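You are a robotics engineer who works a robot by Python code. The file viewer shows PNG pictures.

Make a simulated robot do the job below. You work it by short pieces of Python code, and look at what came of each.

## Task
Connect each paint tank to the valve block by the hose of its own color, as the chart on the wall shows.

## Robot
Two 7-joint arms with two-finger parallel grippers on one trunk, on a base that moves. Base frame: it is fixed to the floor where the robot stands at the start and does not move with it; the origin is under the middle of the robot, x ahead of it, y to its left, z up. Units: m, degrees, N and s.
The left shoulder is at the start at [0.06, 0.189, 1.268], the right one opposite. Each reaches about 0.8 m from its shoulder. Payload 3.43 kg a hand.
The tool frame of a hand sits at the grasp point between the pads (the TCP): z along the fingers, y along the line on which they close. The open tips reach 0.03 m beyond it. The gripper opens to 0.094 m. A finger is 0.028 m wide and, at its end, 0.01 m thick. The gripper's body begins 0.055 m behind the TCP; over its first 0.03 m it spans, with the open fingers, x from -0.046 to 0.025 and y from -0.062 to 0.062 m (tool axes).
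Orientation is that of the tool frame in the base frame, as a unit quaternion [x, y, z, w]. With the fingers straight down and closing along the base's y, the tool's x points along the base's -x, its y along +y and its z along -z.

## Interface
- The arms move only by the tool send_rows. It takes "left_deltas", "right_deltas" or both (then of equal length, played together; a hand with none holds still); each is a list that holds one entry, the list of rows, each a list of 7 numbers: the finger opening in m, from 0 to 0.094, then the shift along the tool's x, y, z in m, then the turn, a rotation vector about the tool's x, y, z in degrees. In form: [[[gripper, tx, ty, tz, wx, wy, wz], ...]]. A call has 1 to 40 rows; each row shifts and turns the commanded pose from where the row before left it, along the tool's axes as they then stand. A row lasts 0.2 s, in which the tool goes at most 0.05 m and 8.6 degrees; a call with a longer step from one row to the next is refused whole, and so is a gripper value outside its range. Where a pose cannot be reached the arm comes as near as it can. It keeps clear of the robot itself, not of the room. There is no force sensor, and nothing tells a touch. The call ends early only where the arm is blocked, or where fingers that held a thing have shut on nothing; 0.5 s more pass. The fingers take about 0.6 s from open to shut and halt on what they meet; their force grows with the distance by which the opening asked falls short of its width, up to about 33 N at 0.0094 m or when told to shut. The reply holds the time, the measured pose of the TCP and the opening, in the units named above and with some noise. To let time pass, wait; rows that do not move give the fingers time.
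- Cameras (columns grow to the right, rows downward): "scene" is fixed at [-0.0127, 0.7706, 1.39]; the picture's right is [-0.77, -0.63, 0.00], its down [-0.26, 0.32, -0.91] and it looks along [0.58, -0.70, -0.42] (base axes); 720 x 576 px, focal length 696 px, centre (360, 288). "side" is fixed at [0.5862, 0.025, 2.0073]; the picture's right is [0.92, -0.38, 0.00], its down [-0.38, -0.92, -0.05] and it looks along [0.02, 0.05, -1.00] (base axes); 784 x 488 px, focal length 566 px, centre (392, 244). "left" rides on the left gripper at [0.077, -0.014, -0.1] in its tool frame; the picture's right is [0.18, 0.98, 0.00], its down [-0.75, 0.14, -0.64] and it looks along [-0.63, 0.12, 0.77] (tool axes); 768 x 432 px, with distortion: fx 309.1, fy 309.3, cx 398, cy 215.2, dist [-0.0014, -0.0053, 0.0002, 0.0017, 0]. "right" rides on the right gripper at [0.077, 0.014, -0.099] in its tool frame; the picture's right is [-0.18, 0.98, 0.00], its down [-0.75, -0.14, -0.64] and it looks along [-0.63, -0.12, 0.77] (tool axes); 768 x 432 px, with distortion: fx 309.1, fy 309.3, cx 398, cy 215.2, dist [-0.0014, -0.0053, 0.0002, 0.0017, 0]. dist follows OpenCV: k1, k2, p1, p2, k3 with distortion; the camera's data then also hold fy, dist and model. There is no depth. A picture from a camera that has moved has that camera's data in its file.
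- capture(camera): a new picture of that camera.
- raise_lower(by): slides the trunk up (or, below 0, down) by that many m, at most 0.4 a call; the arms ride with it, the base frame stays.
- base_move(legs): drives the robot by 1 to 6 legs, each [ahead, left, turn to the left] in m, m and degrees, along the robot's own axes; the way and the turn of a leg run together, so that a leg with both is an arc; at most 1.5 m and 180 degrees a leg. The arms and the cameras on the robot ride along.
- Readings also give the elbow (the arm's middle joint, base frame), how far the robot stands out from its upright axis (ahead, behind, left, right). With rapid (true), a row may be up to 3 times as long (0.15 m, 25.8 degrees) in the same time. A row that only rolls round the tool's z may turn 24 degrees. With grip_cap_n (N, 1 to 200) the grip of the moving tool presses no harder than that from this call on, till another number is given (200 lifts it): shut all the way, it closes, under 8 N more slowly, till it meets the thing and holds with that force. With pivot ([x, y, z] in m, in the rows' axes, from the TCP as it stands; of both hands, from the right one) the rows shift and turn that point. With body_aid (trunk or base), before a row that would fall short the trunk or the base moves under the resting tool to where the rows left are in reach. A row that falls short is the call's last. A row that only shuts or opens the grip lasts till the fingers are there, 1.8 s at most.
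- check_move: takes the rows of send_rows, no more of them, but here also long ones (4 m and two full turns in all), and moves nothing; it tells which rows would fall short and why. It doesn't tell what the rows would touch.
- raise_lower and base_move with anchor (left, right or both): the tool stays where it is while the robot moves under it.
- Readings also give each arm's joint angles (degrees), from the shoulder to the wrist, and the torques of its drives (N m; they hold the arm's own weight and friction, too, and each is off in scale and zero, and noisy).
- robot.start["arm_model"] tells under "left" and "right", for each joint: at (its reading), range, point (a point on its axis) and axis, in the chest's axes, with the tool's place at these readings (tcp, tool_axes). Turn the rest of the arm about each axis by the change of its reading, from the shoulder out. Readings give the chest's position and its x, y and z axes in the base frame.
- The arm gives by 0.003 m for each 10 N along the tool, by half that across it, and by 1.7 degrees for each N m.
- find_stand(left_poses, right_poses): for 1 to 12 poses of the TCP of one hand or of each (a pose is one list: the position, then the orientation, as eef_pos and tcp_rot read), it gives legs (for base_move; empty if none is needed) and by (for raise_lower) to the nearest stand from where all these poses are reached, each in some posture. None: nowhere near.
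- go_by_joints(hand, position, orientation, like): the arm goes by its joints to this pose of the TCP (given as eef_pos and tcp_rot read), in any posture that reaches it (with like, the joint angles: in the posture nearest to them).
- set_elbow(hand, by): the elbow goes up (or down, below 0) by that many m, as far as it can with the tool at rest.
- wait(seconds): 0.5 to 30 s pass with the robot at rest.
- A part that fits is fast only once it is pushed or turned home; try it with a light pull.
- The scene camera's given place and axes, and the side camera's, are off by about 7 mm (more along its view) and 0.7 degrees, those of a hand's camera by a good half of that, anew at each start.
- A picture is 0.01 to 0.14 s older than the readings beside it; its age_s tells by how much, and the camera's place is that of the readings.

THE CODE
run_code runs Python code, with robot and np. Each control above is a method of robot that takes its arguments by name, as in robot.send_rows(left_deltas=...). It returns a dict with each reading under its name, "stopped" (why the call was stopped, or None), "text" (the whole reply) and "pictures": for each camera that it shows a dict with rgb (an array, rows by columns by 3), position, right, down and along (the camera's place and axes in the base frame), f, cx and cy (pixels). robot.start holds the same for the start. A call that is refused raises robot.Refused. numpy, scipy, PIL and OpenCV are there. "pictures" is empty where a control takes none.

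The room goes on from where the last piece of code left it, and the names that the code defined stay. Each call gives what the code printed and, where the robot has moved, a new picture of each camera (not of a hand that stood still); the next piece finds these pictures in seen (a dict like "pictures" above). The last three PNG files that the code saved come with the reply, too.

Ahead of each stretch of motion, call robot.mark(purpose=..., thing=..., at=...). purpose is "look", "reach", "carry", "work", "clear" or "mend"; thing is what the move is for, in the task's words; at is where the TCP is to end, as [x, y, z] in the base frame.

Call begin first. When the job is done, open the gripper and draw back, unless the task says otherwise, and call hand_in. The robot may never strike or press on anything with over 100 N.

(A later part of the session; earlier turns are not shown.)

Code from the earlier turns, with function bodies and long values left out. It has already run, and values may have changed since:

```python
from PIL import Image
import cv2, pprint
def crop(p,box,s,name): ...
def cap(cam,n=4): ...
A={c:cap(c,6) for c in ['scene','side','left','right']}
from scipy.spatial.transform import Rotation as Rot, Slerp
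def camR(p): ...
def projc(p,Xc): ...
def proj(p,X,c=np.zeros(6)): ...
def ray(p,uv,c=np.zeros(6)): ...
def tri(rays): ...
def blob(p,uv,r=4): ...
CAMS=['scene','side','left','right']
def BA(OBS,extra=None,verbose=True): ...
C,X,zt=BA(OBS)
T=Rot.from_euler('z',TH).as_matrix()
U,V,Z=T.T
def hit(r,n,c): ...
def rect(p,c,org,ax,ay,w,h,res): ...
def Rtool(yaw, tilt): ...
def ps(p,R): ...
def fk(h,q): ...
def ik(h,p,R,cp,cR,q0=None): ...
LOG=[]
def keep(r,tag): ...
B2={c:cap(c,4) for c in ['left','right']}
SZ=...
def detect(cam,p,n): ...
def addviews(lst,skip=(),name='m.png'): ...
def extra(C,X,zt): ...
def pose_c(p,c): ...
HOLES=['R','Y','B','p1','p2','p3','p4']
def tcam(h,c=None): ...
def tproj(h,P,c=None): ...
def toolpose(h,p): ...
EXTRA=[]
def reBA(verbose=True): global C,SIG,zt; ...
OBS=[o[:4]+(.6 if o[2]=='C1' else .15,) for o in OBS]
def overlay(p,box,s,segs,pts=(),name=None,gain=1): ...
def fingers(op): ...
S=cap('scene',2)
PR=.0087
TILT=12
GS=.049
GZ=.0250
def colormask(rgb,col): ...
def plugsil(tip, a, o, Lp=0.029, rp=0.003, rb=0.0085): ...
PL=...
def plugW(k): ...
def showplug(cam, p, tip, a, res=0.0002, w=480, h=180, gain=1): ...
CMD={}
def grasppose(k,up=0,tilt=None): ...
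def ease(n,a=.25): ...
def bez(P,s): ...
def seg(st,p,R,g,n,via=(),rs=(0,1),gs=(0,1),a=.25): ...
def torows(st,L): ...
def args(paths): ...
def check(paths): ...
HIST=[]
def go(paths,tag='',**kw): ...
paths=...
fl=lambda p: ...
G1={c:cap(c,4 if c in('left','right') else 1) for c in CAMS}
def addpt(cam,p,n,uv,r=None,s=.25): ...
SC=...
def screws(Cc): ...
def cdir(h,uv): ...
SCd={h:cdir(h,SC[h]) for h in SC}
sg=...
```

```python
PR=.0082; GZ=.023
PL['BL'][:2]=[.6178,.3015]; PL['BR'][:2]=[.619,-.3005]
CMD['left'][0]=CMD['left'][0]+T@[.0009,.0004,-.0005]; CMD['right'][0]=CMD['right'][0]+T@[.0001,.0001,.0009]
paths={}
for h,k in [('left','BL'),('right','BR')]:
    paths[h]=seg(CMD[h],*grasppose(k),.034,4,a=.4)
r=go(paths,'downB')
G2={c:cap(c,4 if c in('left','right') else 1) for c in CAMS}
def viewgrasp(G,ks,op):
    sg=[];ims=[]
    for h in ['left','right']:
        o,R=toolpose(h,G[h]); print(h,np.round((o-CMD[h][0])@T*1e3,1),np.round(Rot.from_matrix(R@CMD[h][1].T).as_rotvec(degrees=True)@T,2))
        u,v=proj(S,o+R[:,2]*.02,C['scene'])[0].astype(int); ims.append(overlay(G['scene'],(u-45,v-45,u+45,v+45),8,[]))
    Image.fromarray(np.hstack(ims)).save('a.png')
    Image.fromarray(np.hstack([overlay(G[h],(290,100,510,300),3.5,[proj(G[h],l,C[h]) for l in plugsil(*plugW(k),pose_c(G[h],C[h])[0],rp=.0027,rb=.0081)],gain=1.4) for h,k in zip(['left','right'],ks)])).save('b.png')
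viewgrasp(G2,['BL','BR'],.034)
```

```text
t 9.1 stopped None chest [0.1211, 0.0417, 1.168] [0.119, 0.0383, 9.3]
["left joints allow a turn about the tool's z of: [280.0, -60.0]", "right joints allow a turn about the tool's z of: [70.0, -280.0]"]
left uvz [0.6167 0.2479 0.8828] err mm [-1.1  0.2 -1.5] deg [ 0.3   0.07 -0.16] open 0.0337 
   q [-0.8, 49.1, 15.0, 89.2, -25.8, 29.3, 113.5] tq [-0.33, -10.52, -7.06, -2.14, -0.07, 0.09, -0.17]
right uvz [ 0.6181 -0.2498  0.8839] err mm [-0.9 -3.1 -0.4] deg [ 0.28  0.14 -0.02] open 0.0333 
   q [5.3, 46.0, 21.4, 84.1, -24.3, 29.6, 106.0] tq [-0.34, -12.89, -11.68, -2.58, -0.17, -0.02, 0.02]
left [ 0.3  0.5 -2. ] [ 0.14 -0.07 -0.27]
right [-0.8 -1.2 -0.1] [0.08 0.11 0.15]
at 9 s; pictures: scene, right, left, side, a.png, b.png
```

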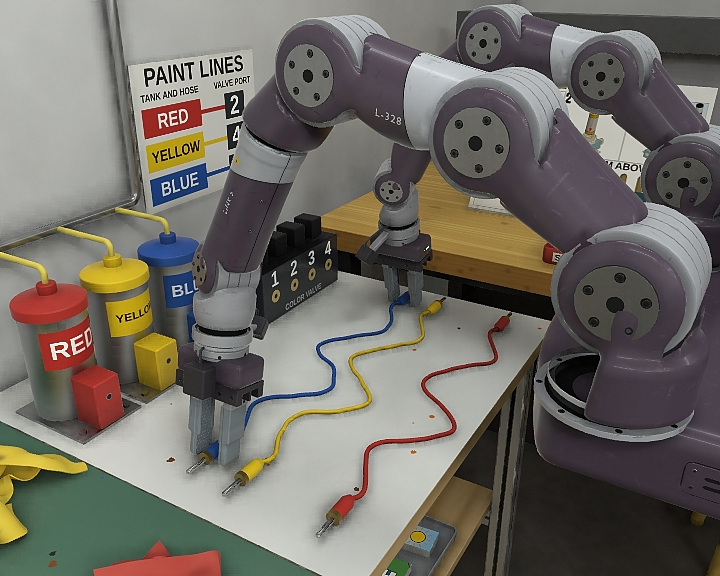

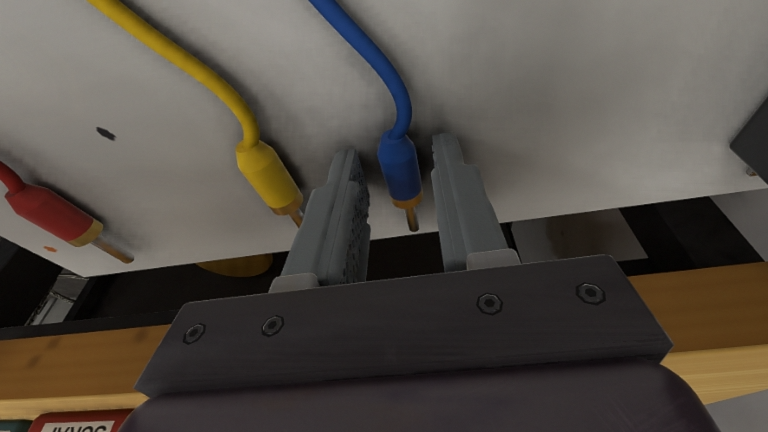

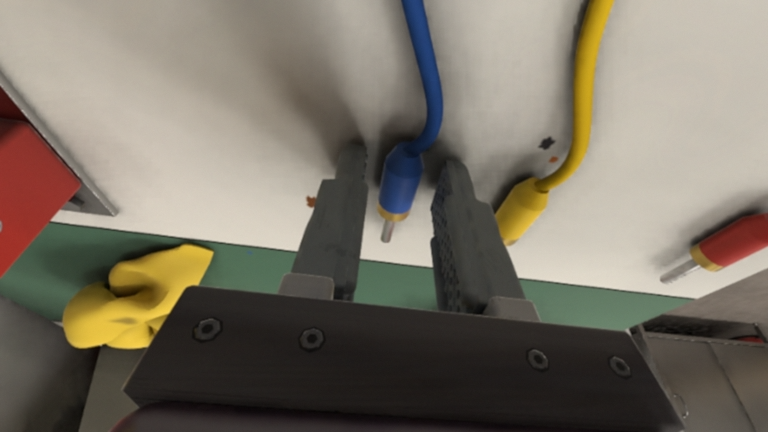

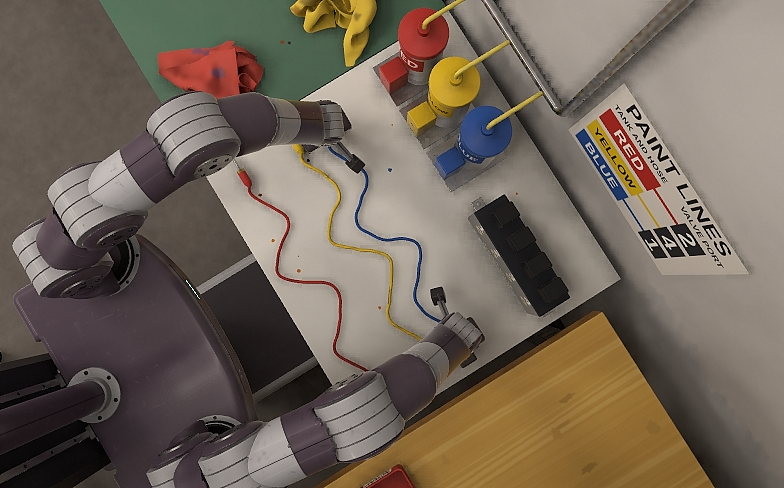

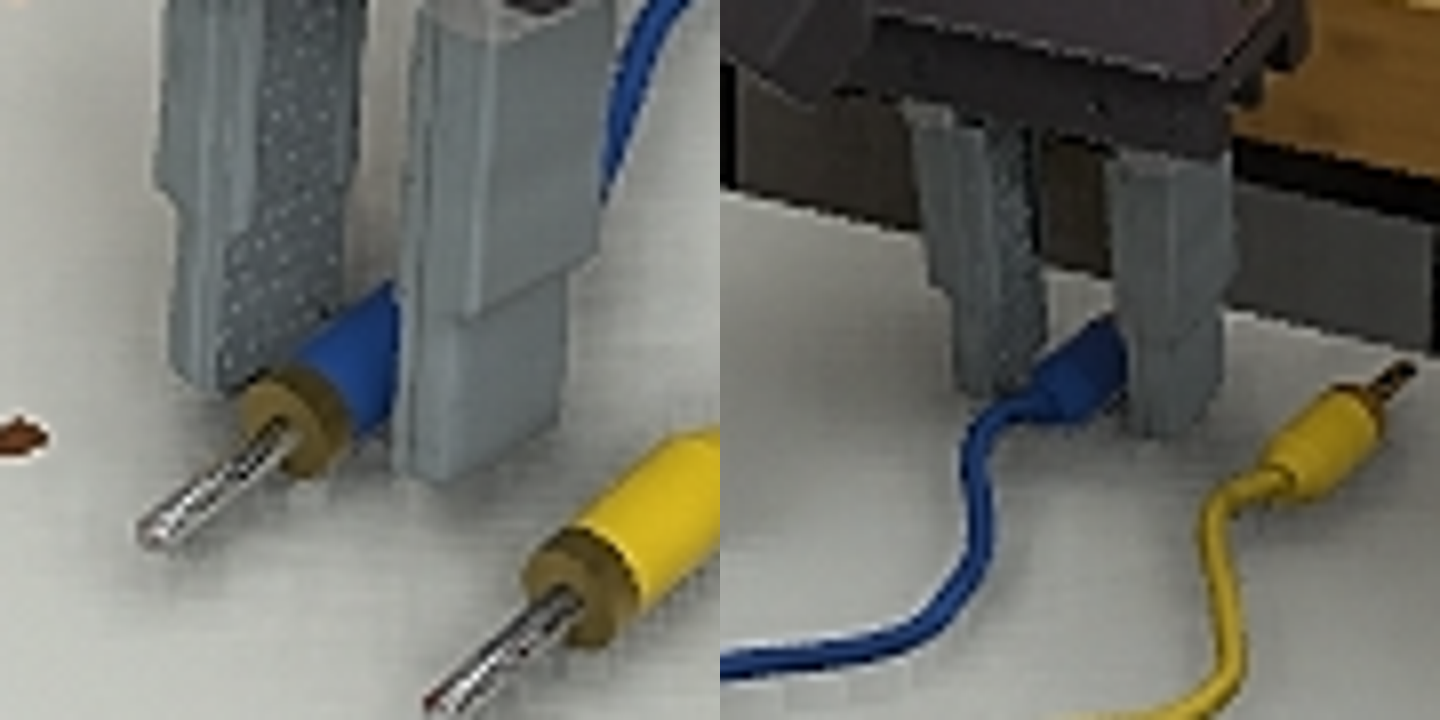

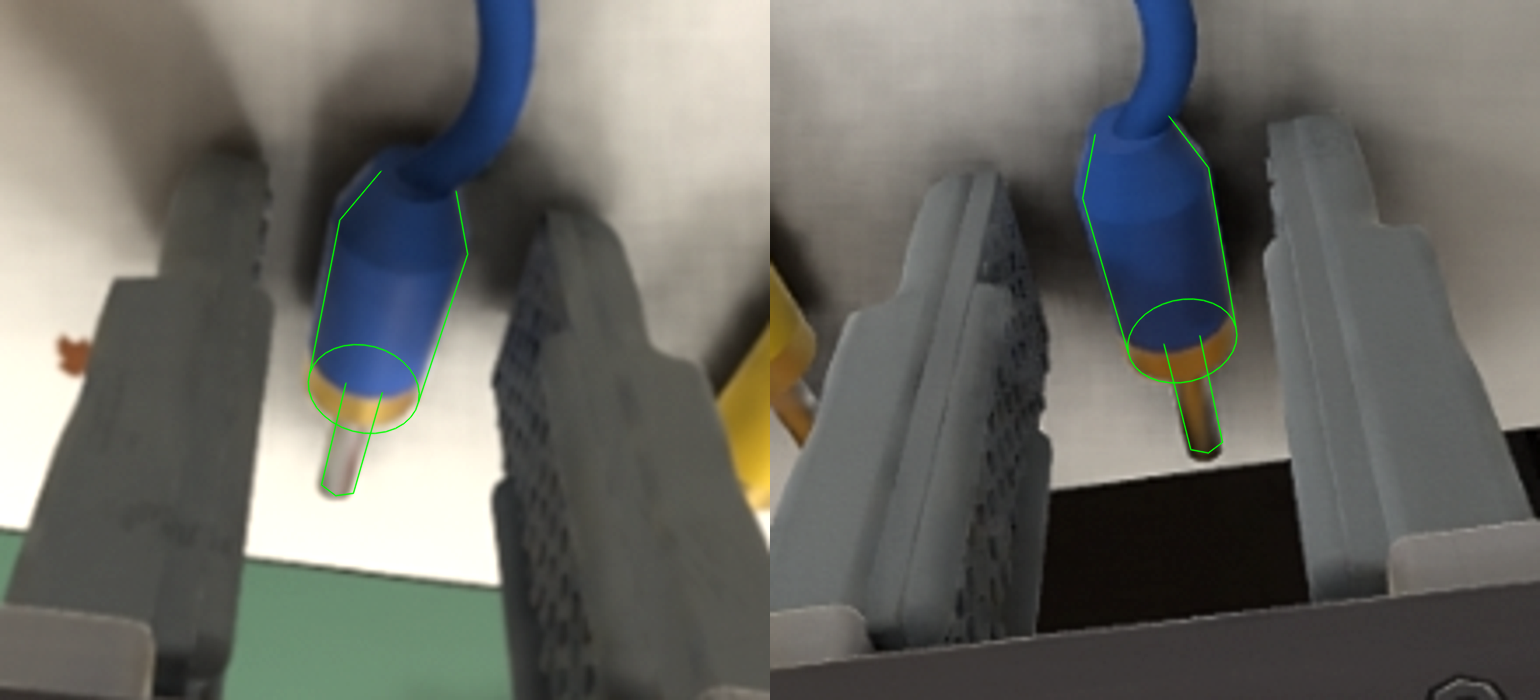

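```python
paths={'left':[[CMD['left'][0],CMD['left'][1],g] for g in(.024,.014,0)],'right':[[CMD['right'][0]-Z*.001,CMD['right'][1],g] for g in(.024,.014,0)]}
r=go(paths,'closeB')
G3={c:cap(c,4 if c in('left','right') else 1) for c in CAMS}
viewgrasp(G3,['BL','BR'],.016)
```

```text
t 10.6 stopped None chest [0.1207, 0.042, 1.168] [0.119, 0.0383, 9.3]
["left joints allow a turn about the tool's z of: [280.0, -60.0]", "right joints allow a turn about the tool's z of: [70.0, -280.0]"]
left uvz [0.6163 0.2483 0.883 ] err mm [-1.5  0.6 -1.3] deg [ 0.05  0.03 -0.32] open 0.0161 
   q [-0.7, 49.0, 15.0, 89.2, -25.4, 29.2, 113.0] tq [-0.31, -10.46, -7.11, -2.17, -0.03, 0.09, -0.17]
right uvz [ 0.6179 -0.2468  0.8825] err mm [-1.1 -0.1 -0.8] deg [ 0.05  0.24 -0.03] open 0.0158 
   q [5.1, 46.4, 21.3, 83.6, -24.5, 29.9, 106.3] tq [-0.02, -11.57, -11.02, -2.54, -0.31, -0.18, 0.06]
left [-0.7  0.4 -1.7] [-0.02 -0.07 -0.31]
right [-0.6  0.   0.4] [-0.03  0.13  0.08]
at 11 s; pictures: scene, right, left, side, a.png, b.png
```

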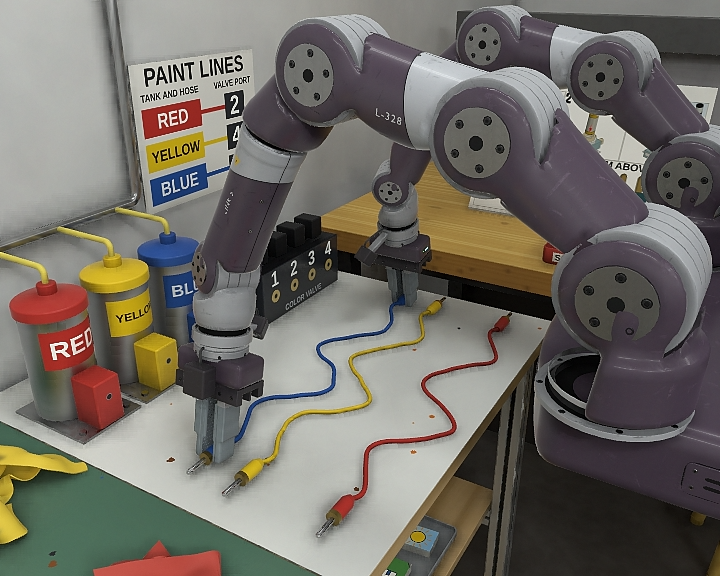

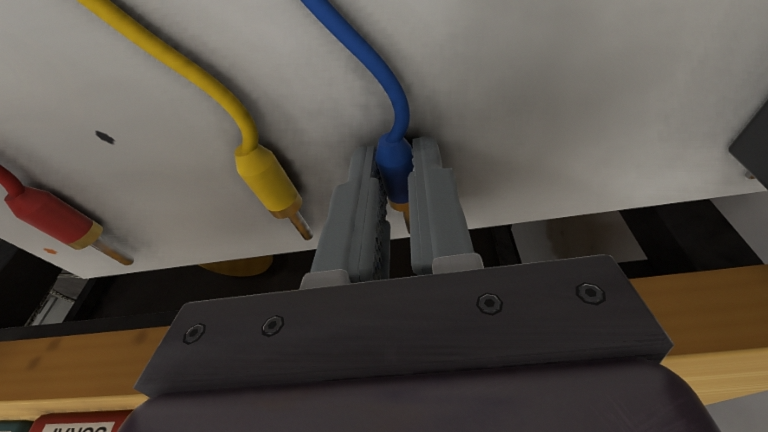

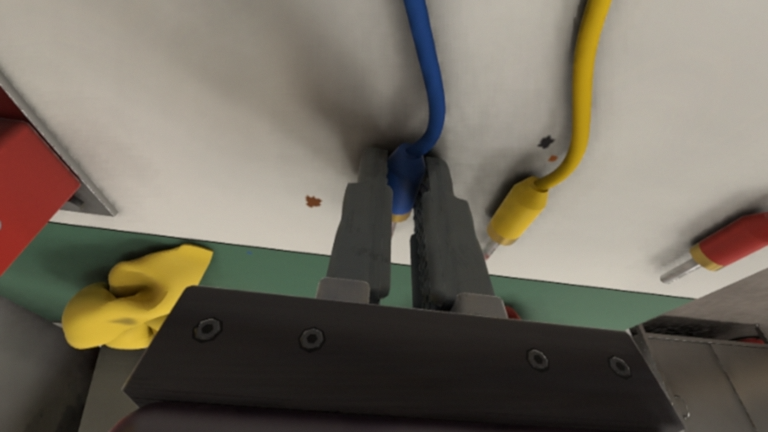

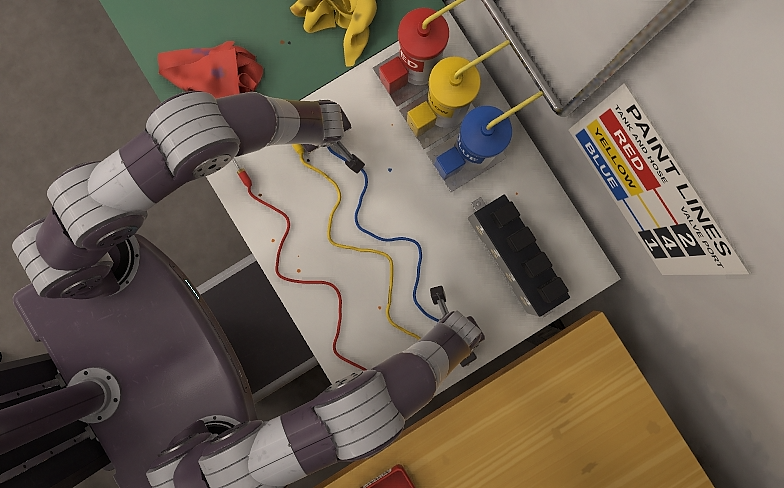

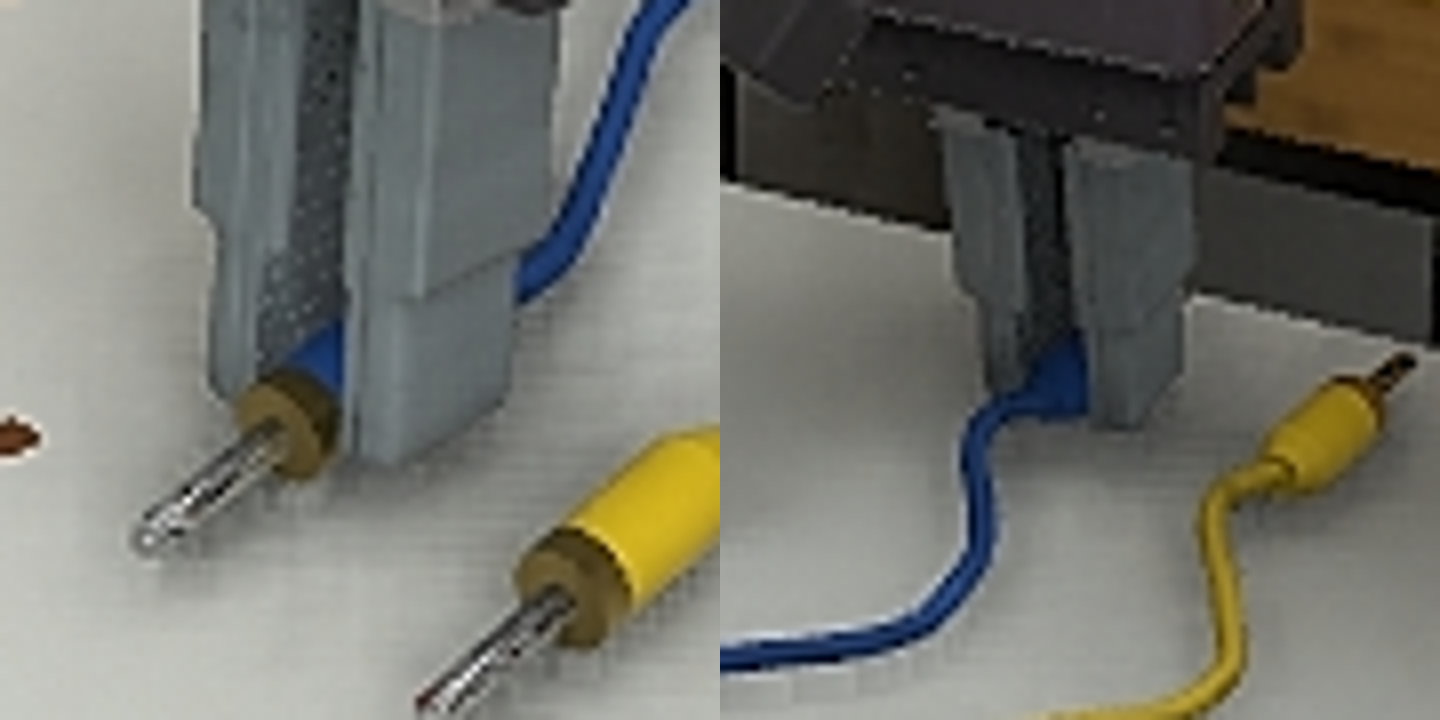

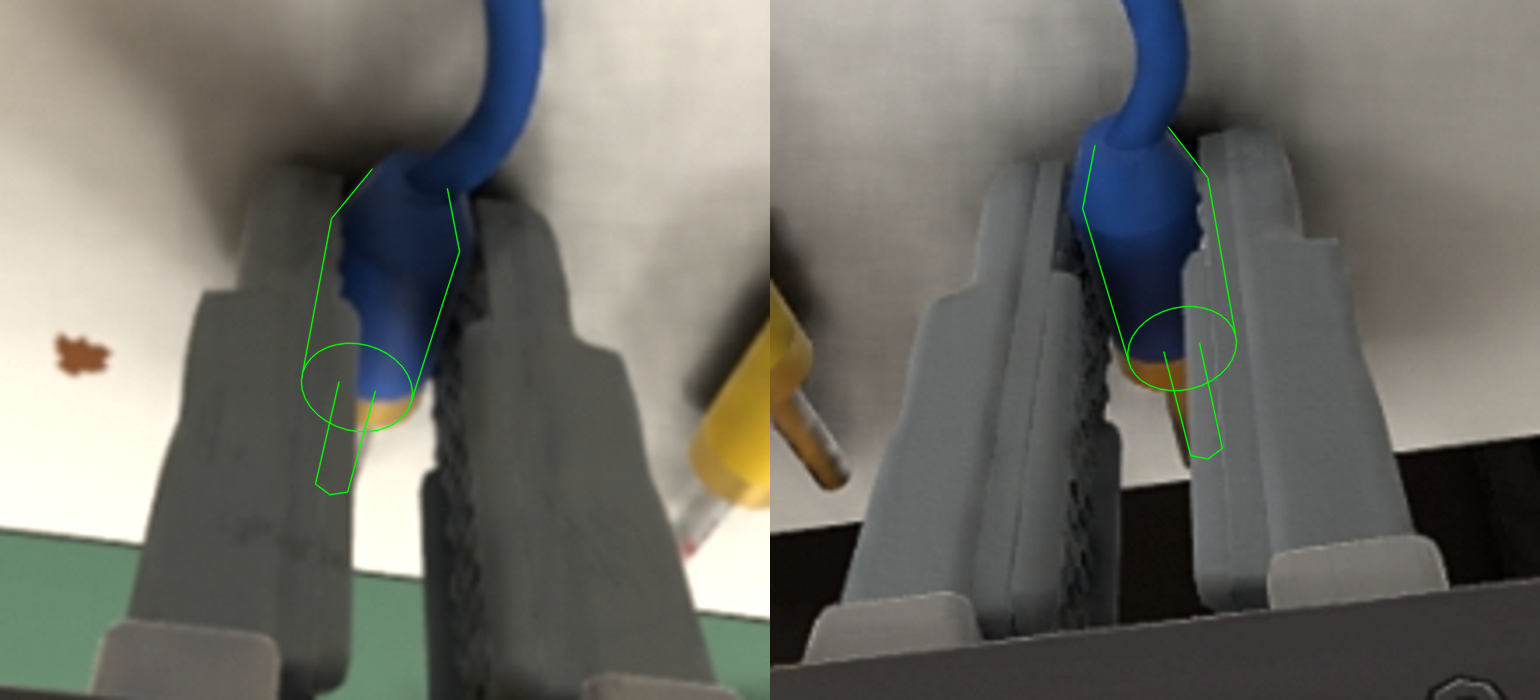

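```python
def detect(cam,p,n,lim=.005):
    ax,ay=(-V,-U) if n[0] in 'sg' else (-V,-Z)
    o,R=pose_c(p,C[cam]); xc=(X[n]-o)@R
    if xc[2]<.03 or np.hypot(*xc[:2])/xc[2]>1.6: return None
    px=xc[2]/p['f']; rad=SZ[n]+1.6*px+.0005
    if n[0]=='p': rad=.0075
    if n in 'RYB': rad=max(rad,.0062)
    uv=proj(p,X[n]+np.array([ax,-ax,ay,-ay])*rad,C[cam]); hh,ww=p['rgb'].shape[:2]
    if uv.min()<1 or uv[:,0].max()>ww-1 or uv[:,1].max()>hh-1: return None
    N=48; res=rad*3.2/N; c=X[n].copy()
    for it in range(5):
        im=rect(p,C[cam],c-(ax+ay)*res*N/2,ax,ay,N,N,res); w=im.astype(float)
        yy,xx=(np.mgrid[:N,:N]+.5-N/2)*res; rr=np.hypot(xx,yy)
        ring=w[(rr>rad)&(rr<rad*1.2)]; bg=np.median(ring,0)
        d=(np.clip(bg-w,0,None).sum(2) if n[0]=='s' else np.clip((bg-w).sum(2),0,None))*(rr<=rad); mx=d.max(); d=np.clip(d-.25*mx,0,.5*mx)
        if d.sum()==0: return None
        c=c+ax*(xx*d).sum()/d.sum()+ay*(yy*d).sum()/d.sum()
    q=np.percentile(np.abs(ring-bg).sum(1),97)/mx
    ok=mx>30 and q<(.45 if n[0]=='p' else .25) and np.linalg.norm(c-X[n])<lim
    if n[0]=='s' and (bg.min()<70 or np.ptp(bg)>45): ok=False
    if n[0]=='p' and bg[0]-bg[2]<20: ok=False
    return proj(p,c,C[cam])[0],ok,im,(c-X[n])@T
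SZ['s11']=.004
addviews([(h,G[h]) for G in(G2,G3) for h in('left','right')])
reBA()
TIP={};AX={}
for h,uv in [('left',(290+336/3.5,100+498/3.5)),('right',(290+(1207-770)/3.5,100+459/3.5))]:
    tip=hit(ray(G2[h],uv,C[h]),Z,zt+PR+.001); print(h,tip@T); tip[2]=zt+PR
    o,R=toolpose(h,G3[h]); t=R.T@(tip-o); print(t,np.round((o-CMD[h][0])@T*1e3,1),np.round((toolpose(h,G2[h])[0]-CMD[h][0])@T*1e3,1)); t[1]=0; TIP[h]=t; AX[h]=Rtool(0,TILT).T@U
print('scene tip',hit(ray(G3['scene'],np.array(proj(S,toolpose('left',G3['left'])[0]+toolpose('left',G3['left'])[1][:,2]*.02,C['scene'])[0].astype(int))-45+np.array([146,541])/8,C['scene']),Z,zt+PR)@T)
def inspose(h,n,depth,off=(0,0,0)):
    R=Rtool(0,TILT); return X[n]+U*depth+T@np.array(off,float)-R@TIP[h],R
paths={}
for h,n in [('left','B'),('right','p1')]:
    p,R=inspose(h,n,-.007); paths[h]=seg(CMD[h],p,R,0,18,via=[CMD[h][0]+Z*.07,p-U*.05+Z*.005],rs=(.06,.92))
check(paths)
check({h:paths[h]+[[*inspose(h,n,.034),0]] for h,n in [('left','B'),('right','p1')]})
```

```text
left 
right  s1[0.9 0.3 0. ] s2[0.7 0.2 0. ]
left  s9[-0.  -1.1  0. ]
right  s1[-0.6  0.   0. ] s2[-0.5  0.1  0. ]
cost 17.7 dof 184 zt 0.8533 0.002
scene [-0.4 -4.2  4.4] [ 0.29 -0.39 -0.32] +- [1.1 1.9 1.1] [0.04 0.07 0.04]
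side [-0.2 -1.   3. ] [ 0.17 -0.08 -0.01] +- [3.1 2.3 1.8] [0.11 0.16 0.07]
left [-1.1 -3.2  2.5] [ 0.05 -0.18  0.16] +- [0.4 1.4 1.2] [0.07 0.07 0.07]
right [-0.3  2.5  0.2] [ 0.08  0.03 -0.15] +- [0.4 1.4 1.3] [0.08 0.07 0.07]
R [0.7733 0.2719 0.8983]
Y [0.7735 0.1669 0.8983]
B [0.7736 0.062  0.8983]
p1 [ 0.7738 -0.0819  0.8983]
p2 [ 0.7738 -0.1358  0.8983]
p3 [ 0.7739 -0.1899  0.8983]
p4 [ 0.774  -0.2439  0.8983]
right [-0.2  0.4 -0.1] [0.04 0.06 0.02]
right [ 0.2 -0.1  0. ] [-0.02  0.    0.02]
left [ 0.1 -0.1 -0.2] [-0.01 -0.    0.  ]
right [-0.3 -0.   0.2] [ 0.    0.01 -0.  ]
left [-0.1  0.2  0.3] [0.02 0.   0.  ]
right [ 0.4 -0.1 -0.2] [-0.01 -0.01 -0.  ]
left [0.6178 0.3009 0.8625]
[-0.0469 -0.0005  0.0318] [-0.8  0.7 -1.4] [ 0.3  0.5 -2. ]
right [ 0.6183 -0.3012  0.8625]
[-0.0486 -0.0005  0.0328] [-0.2 -0.1  0.2] [-1.1 -1.1  1.1]
scene tip [0.6185 0.298  0.8615]
left_deltas 18 0.0202 7.09
right_deltas 18 0.0182 7.09
every row is in reach
left_deltas 19 0.041 7.09
right_deltas 19 0.041 7.09
every row is in reach
at 11 s; pictures: scene, side, m.png
```

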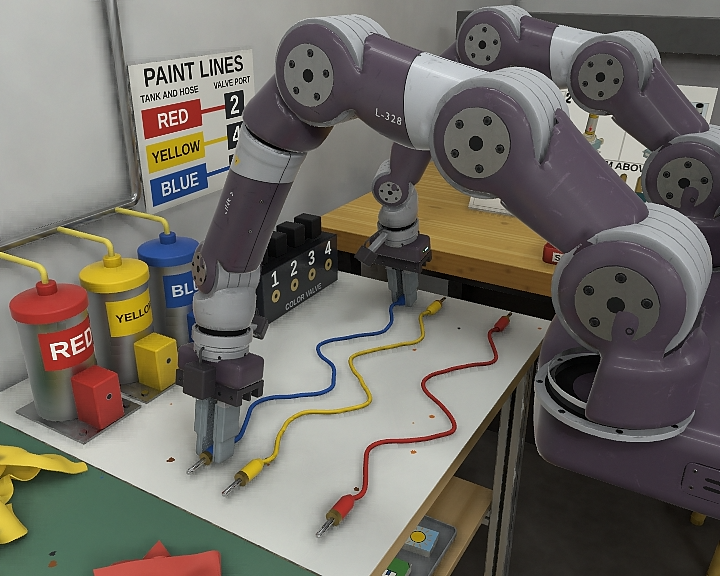

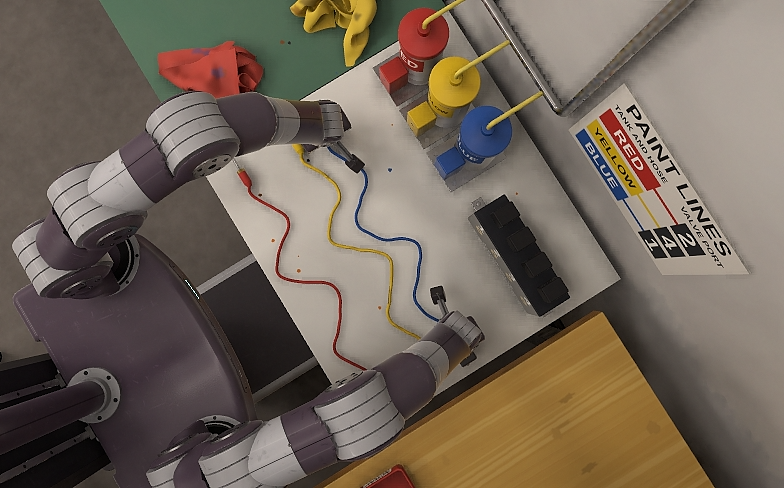

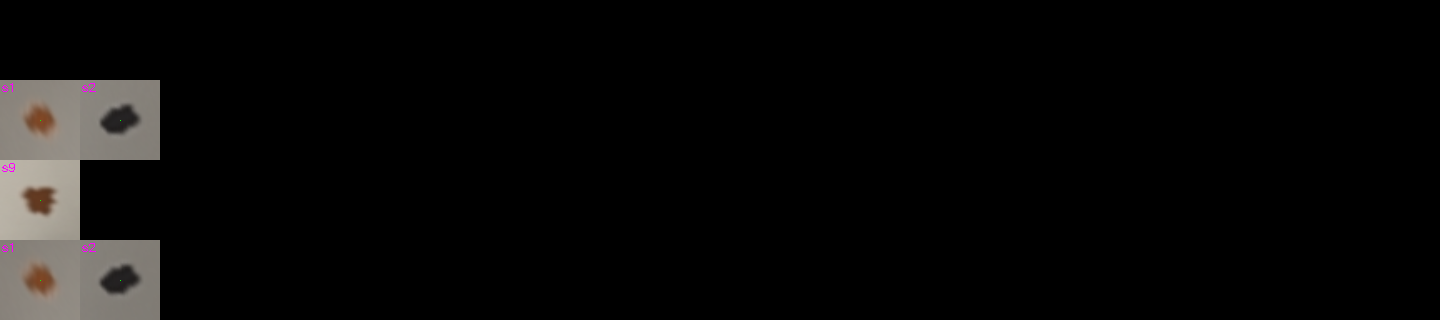

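```python
robot.mark(purpose='carry',thing='blue hose',at=fl(inspose('left','B',-.007)[0]))
r=go(paths,'carryB')
def snap(): return {c:cap(c,5 if c in('left','right') else 2) for c in CAMS}
I1=snap()
addviews([(h,I1[h]) for h in('left','right')])
def viewins(G,ns,name='a.png',s=9):
    top=[];bot=[];mid=[]
    for h,n in ns.items():
        o,R=toolpose(h,G[h]); tip=o+R@TIP[h]; a=R@AX[h]
        print(h,'tool-cmd',np.round((o-CMD[h][0])@T*1e3,1),np.round(Rot.from_matrix(R@CMD[h][1].T).as_rotvec(degrees=True)@T,2),'tip-hole',np.round((tip-X[n])@T*1e3,1))
        row=[]
        for cam,hw in [('scene',30),('side',20),(h,60)]:
            p=G[cam]; u,v=proj(p,tip-a*(.012 if cam!=h else .02),C[cam])[0].astype(int)
            sg=[proj(p,l,C[cam]) for l in plugsil(tip,a,pose_c(p,C[cam])[0],rp=.0027,rb=.0081)]
            th=np.linspace(0,2*np.pi,25)[:,None]; sg.append(proj(p,X[n]+.0035*(np.cos(th)*V+np.sin(th)*Z),C[cam]))
            box=(u-hw,v-hw,u+hw,v+hw); row.append((overlay(p,box,240/hw,sg,gain=1.4),overlay(p,box,240/hw,[],gain=1.4)))
        top.append(np.hstack([x[0] for x in row])); bot.append(np.hstack([x[1] for x in row]))
    Image.fromarray(np.vstack(top)).save('a.png'); Image.fromarray(np.vstack(bot)).save('b.png')
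viewins(I1,{'left':'B','right':'p1'})
```

```text
t 14.6 stopped None chest [0.1217, 0.0413, 1.1677] [0.119, 0.0383, 9.3]
["left joints allow a turn about the tool's z of: [190.0, -150.0]", "right joints allow a turn about the tool's z of: [150.0, -180.0]"]
left uvz [0.7129 0.061  0.9205] err mm [-1.2 -1.   0.8] deg [ 0.1   0.37 -0.07] open 0.0157 
   q [-17.2, 59.2, 3.7, 72.6, -6.5, 33.5, 22.3] tq [-0.13, -12.06, -8.13, -3.41, -0.07, -0.18, -0.09]
right uvz [ 0.7109 -0.0818  0.9187] err mm [-1.5  0.  -1.6] deg [0.08 0.24 0.06] open 0.0158 
   q [-9.9, 53.5, 10.4, 74.8, -3.8, 29.7, 13.0] tq [-0.25, -14.52, -12.8, -3.2, -0.09, -0.38, 0.05]
left  s8[ 1. -1.  0.] s10[ 0.8 -1.2  0. ] R[-0.  -2.7  0.5] Y[ 0.  -1.8  0.6] p1[-0.  -0.2  0.6]
right  p3[-0.   1.5  1.8] p4[-0.   1.9  2. ]
left tool-cmd [-0.4 -2.4  0.2] [ 0.06  0.44 -0.03] tip-hole [-7.5 -2.4 -0.2]
right tool-cmd [-0.4  0.7 -0.1] [0.21 0.18 0.22] tip-hole [-7.4  1.  -0.3]
at 15 s; pictures: scene, right, left, side, m.png, a.png, b.png
```

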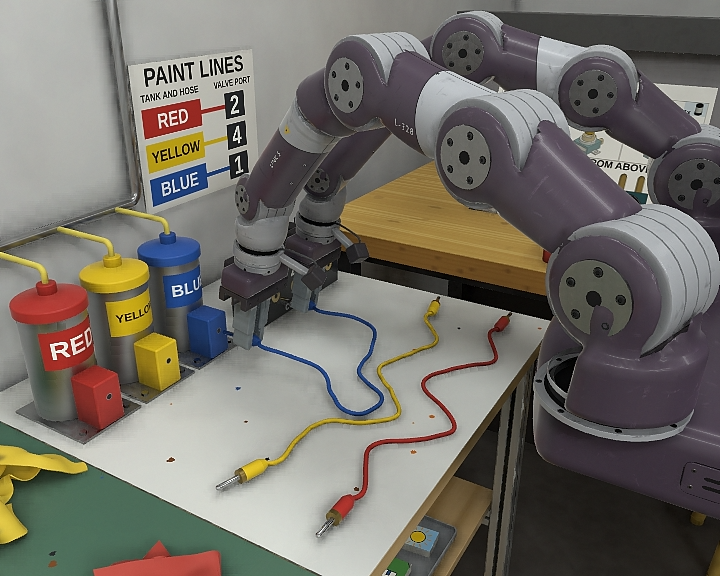

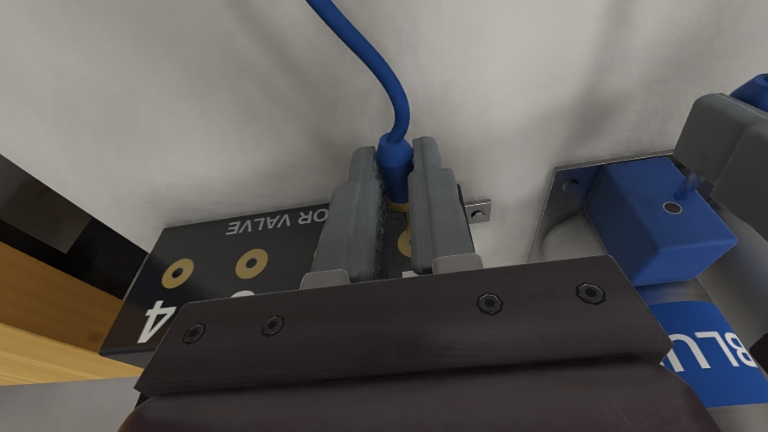

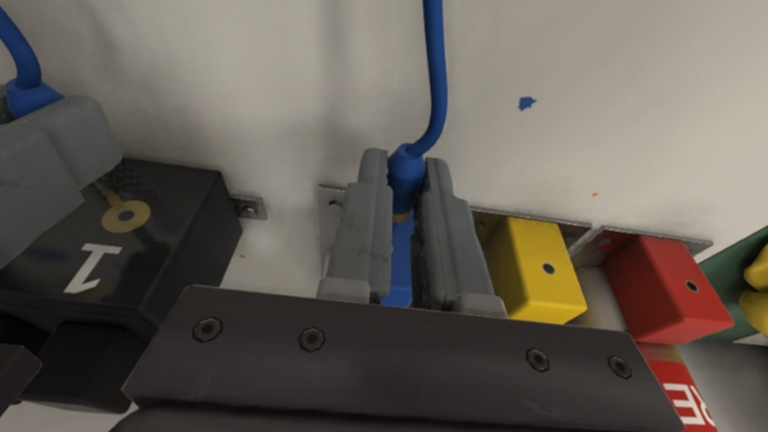

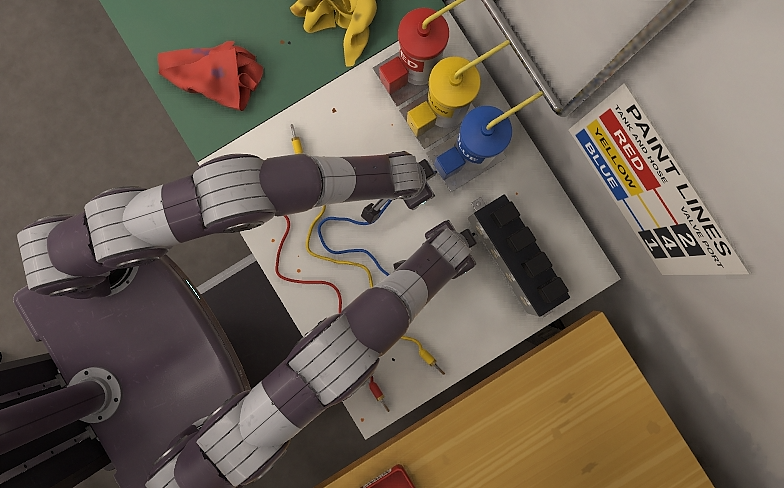

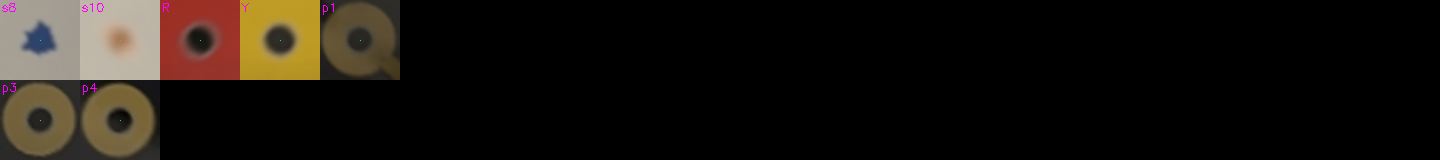

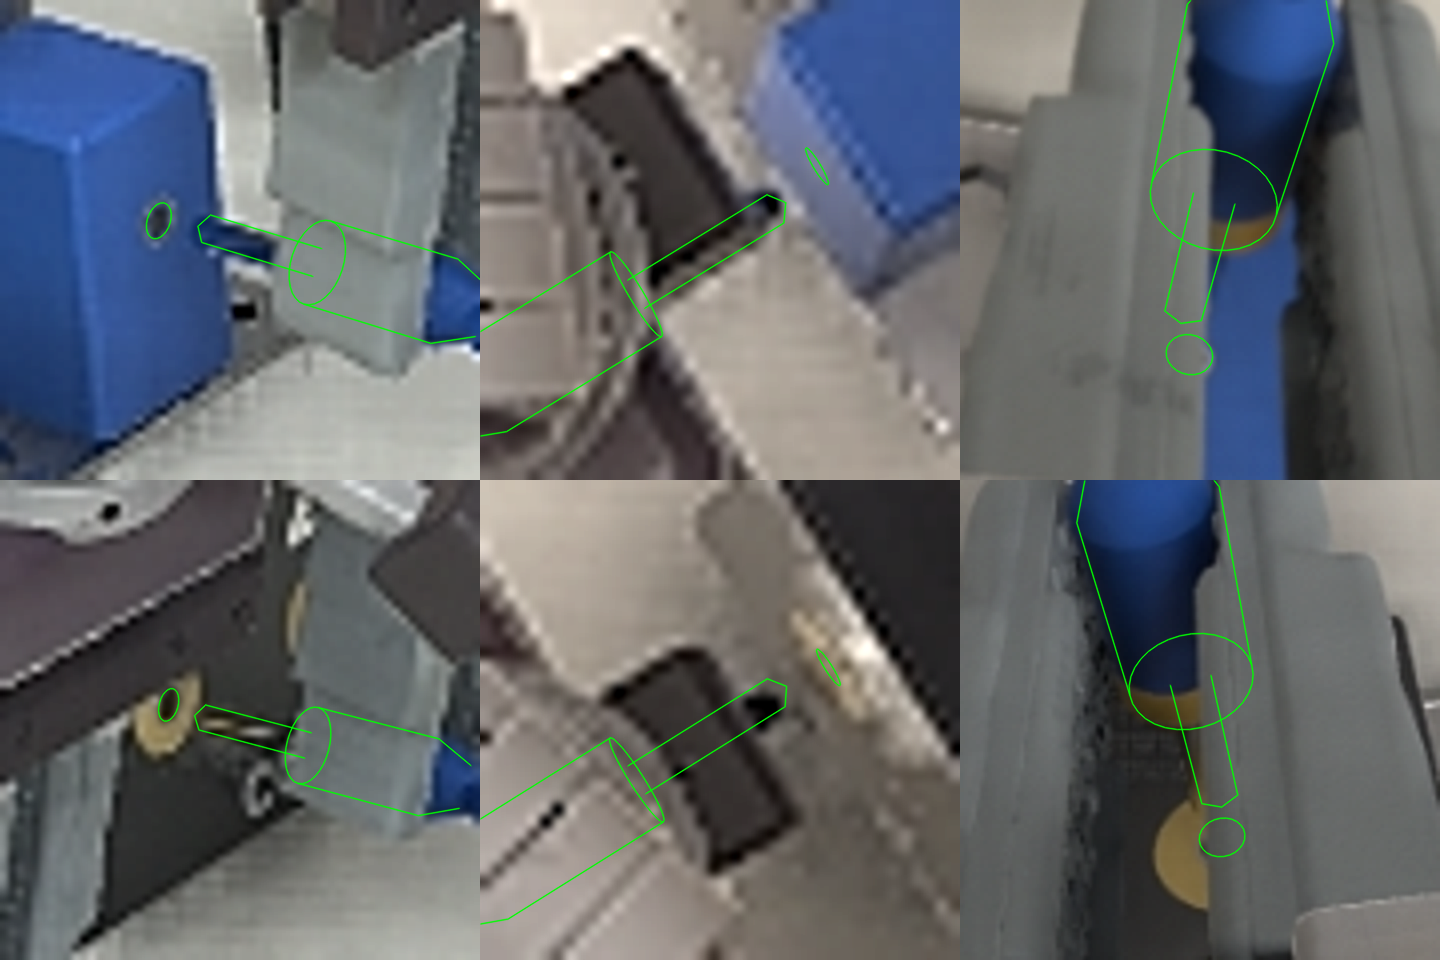

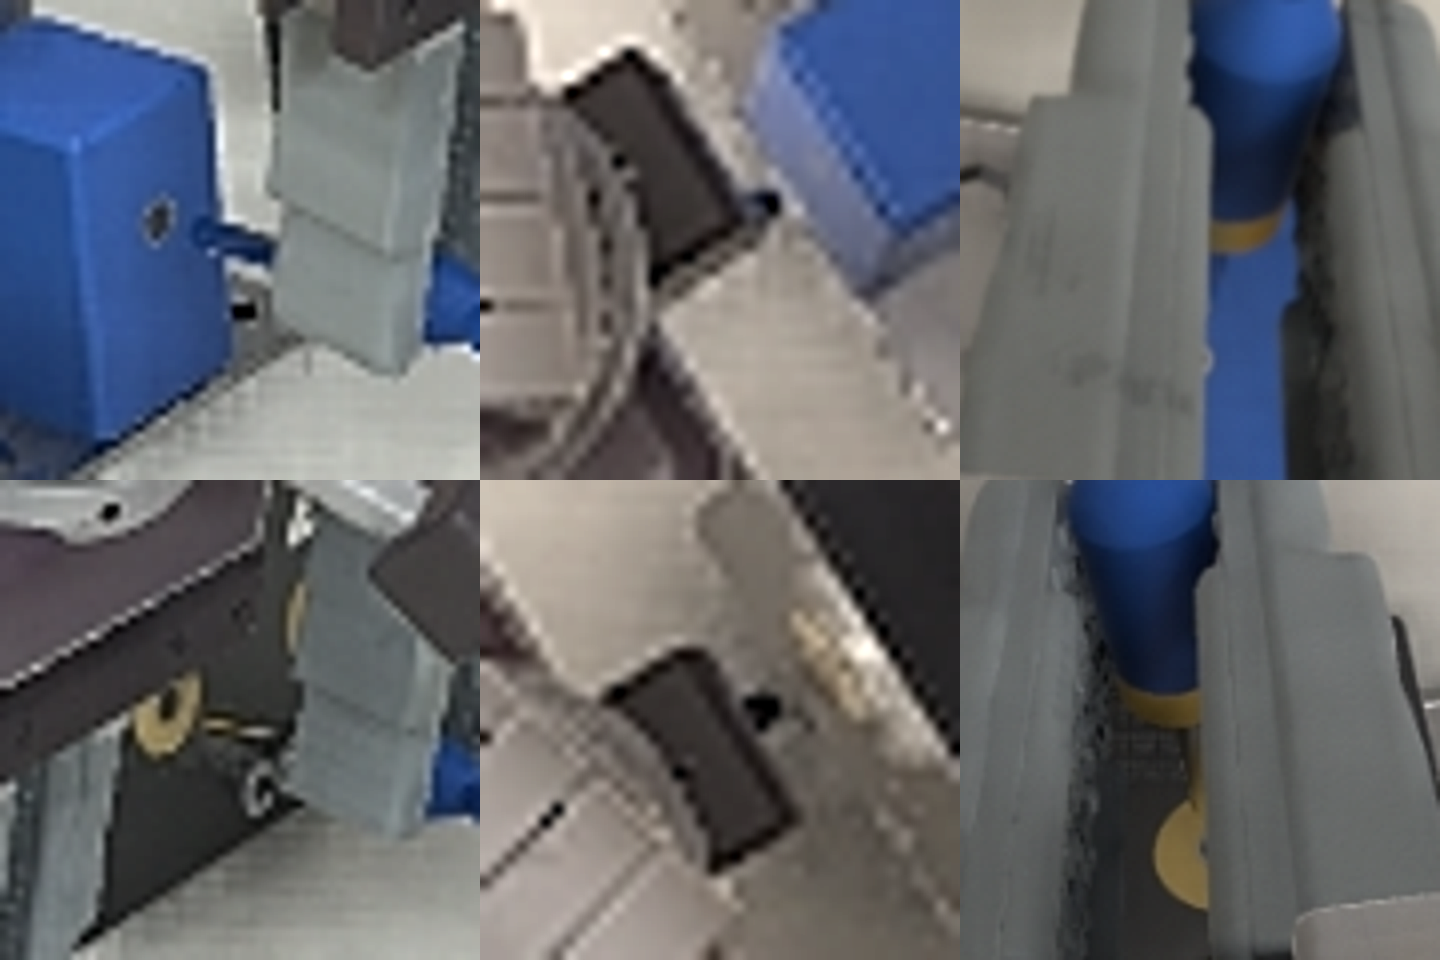

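```python
detect0=detect
def detect(cam,p,n,lim=.005):
    d0=detect0(cam,p,n,lim)
    if n[0] in 'sg' or d0 is None: return d0
    ax,ay=-V,-Z; o,R=pose_c(p,C[cam]); px=((X[n]-o)@R)[2]/p['f']
    rad=(.0125 if n[0]=='p' else .0052)+1.8*px; N=64; res=rad*3/N
    c=X[n]+(T@d0[3] if np.linalg.norm(d0[3])<lim else 0)
    for it in range(6):
        im=rect(p,C[cam],c-(ax+ay)*res*N/2,ax,ay,N,N,res); w=im.astype(float)
        yy,xx=(np.mgrid[:N,:N]+.5-N/2)*res; rr=np.hypot(xx,yy)
        m=colormask(im,'Y' if n[0]=='p' else n); ring=m[(rr>rad)&(rr<rad*1.15)]; bg=np.median(ring)
        if n[0]=='p': fg=np.median(m[(rr>.0065)&(rr<.0095)]); d=np.clip(((m-bg)/(fg-bg+1e-6)-.25)*2,0,1); d[rr<.008]=1; con=fg-bg
        else: fg=m[rr<.003].min(); d=np.clip(((m-bg)/(fg-bg-1e-6)-.25)*2,0,1); con=bg-fg
        d*=rr<=rad
        if d.sum()==0: return None
        c=c+ax*(xx*d).sum()/d.sum()+ay*(yy*d).sum()/d.sum()
    req=np.sqrt(d.sum()/np.pi)*res; q=np.percentile(np.abs(ring-bg),97)/max(con,1)
    cv=np.linalg.eigvalsh(np.cov(np.c_[xx.ravel(),yy.ravel()].T,aweights=d.ravel()))
    ok=con>12 and q<.35 and np.linalg.norm(c-X[n])<lim and (abs(req-.012)<.001 and cv[1]/cv[0]<1.15 if n[0]=='p' else cv[1]/cv[0]<(1.4 if px<.001 else 2.5))
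    detect.last=(req,q,cv[1]/cv[0])
    return proj(p,c,C[cam])[0],ok,im,(c-X[n])@T
new=[]
for o in OBS:
    if o[2] in HOLES and o[0]!='scene':
        d=detect(o[0],o[1],o[2]); print(o[0],o[2],d[1],np.round(d[0]-o[3],2),np.round(detect.last,4))
        if d[1]: o=(o[0],o[1],o[2],d[0],.2)
    new.append(o)
OBS=new
d=detect('right',I1['right'],'B'); print(d[0],d[1],d[3],detect.last); OBS.append(('right',I1['right'],'B',d[0],.25))
reBA()
def viewins(G,ns):
    top=[];bot=[]
    for h,n in ns.items():
        o,R=toolpose(h,G[h]); tip=o+R@TIP[h]; a=R@AX[h]; oh='left' if h=='right' else 'right'
        print(h,'tool-cmd',np.round((o-CMD[h][0])@T*1e3,1),np.round(Rot.from_matrix(R@CMD[h][1].T).as_rotvec(degrees=True)@T,2),'tip-hole',np.round((tip-X[n])@T*1e3,1))
        row=[]
        for cam,hw in [('scene',20),('side',12),(h,60),(oh,40)]:
            p=G[cam]; u,v=np.clip(proj(p,X[n]-a*(.01 if cam!=h else .035),C[cam])[0],0,800).astype(int)
            sg=[np.clip(proj(p,l,C[cam]),-2000,2000) for l in plugsil(tip,a,pose_c(p,C[cam])[0],rp=.0027,rb=.0081)]
            th=np.linspace(0,2*np.pi,25)[:,None]
            for rr in ([.0045,.012] if n[0]=='p' else [.0045]): sg.append(np.clip(proj(p,X[n]+rr*(np.cos(th)*V+np.sin(th)*Z),C[cam]),-2000,2000))
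            box=(u-hw,v-hw,u+hw,v+hw); row.append((overlay(p,box,210/hw,sg,gain=1.8),overlay(p,box,210/hw,[],gain=1.8)))
        top.append(np.hstack([x[0] for x in row])); bot.append(np.hstack([x[1] for x in row]))
    Image.fromarray(np.vstack(top)).save('a.png'); Image.fromarray(np.vstack(bot)).save('b.png')
viewins(I1,{'left':'B','right':'p1'})
Image.fromarray(np.hstack([overlay(G[h],(365,120,435,260),6,[],gain=1.8) for h in('left','right') for G in(G3,I1)])).save('c.png')
```

```text
left R True [-0.03 -0.1 ] [0.0049 0.1136 1.5603]
left Y True [-0.07 -0.09] [0.0049 0.1282 1.5525]
left B True [ 0.01 -0.12] [0.0049 0.1622 1.4947]
left p1 False [-0.01  0.08] [0.0122 0.1183 1.1586]
left p2 False [-0.02  0.16] [0.0122 0.1648 1.221 ]
right R True [-0.05 -0.08] [0.0042 0.075  1.5706]
right Y True [-0.   -0.04] [0.0042 0.0788 1.5184]
right R True [-0.   -0.01] [0.0043 0.0946 1.6211]
right p1 True [-0.03  0.19] [0.0115 0.049  1.1081]
right p2 True [-0.02  0.19] [0.0114 0.0421 1.0486]
right p3 True [0.08 0.21] [0.0114 0.0349 1.0614]
right p4 True [0.01 0.12] [0.0115 0.0357 1.0933]
left R True [ 0.09 -0.08] [0.0045 0.108  1.3049]
left Y True [ 0.06 -0.12] [0.0044 0.1078 1.3153]
left B True [ 0.05 -0.05] [0.0044 0.1132 1.2886]
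left p3 False [0.09 0.26] [0.0116 0.0909 1.1972]
left p4 False [0.11 0.26] [0.0116 0.0976 1.1878]
right R True [-0.11 -0.07] [0.0042 0.092  1.4578]
left R True [0.28 0.01] [0.0044 0.051  1.0294]
left R True [-0.1  -0.16] [0.0041 0.0648 1.0531]
left Y True [-0.06 -0.12] [0.0043 0.046  1.0447]
left p1 False [ 0.2  -0.18] [0.0113 0.8615 1.2137]
right p3 False [0.29 0.24] [0.0109 0.022  1.0128]
right p4 False [ 0.63 -0.03] [0.0109 0.068  1.0203]
[672.3066 207.8322] True [ 0.     -0.0005  0.0017] (np.float64(0.004330194053362251), np.float64(0.12698412698412698), np.float64(1.0382384574168506))
cost 21.3 dof 200 zt 0.8541 0.0019
scene [-0.5 -5.   4. ] [ 0.29 -0.39 -0.32] +- [1.1 1.8 1. ] [0.04 0.06 0.04]
side [-0.3 -0.6  2.2] [ 0.19 -0.07  0.  ] +- [3.1 2.3 1.7] [0.11 0.15 0.06]
left [-0.9 -2.8  1.9] [ 0.02 -0.18  0.16] +- [0.4 1.4 1.2] [0.07 0.07 0.06]
right [-0.4  2.9 -0.3] [ 0.08  0.03 -0.14] +- [0.3 1.4 1.2] [0.08 0.07 0.06]
R [0.7736 0.2719 0.899 ]
Y [0.7738 0.1669 0.8991]
B [0.7739 0.062  0.8991]
p1 [ 0.7741 -0.082   0.8991]
p2 [ 0.7741 -0.1359  0.8991]
p3 [ 0.7742 -0.1899  0.8991]
p4 [ 0.7743 -0.244   0.8991]
left [ 0.3  0.1 -0.1] [ 0.   -0.02 -0.02]
right [-0.2 -0.1  0.2] [-0.01  0.01  0.01]
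left [0.2 0.3 0.5] [ 0.03 -0.01 -0.01]
right [ 0.4 -0.2 -0.1] [-0.02 -0.01  0.01]
left [-0.7  0.6  0.2] [0.04 0.01 0.04]
right [-0.6 -0.4 -0.7] [-0.01  0.06 -0.03]
left tool-cmd [-1.  -1.6  0.3] [0.1  0.45 0.01] tip-hole [-8.4 -1.6 -0.8]
right tool-cmd [-1.1  0.3 -0.8] [0.21 0.24 0.2 ] tip-hole [-8.5  0.7 -1.8]
at 15 s; pictures: a.png, b.png, c.png
```

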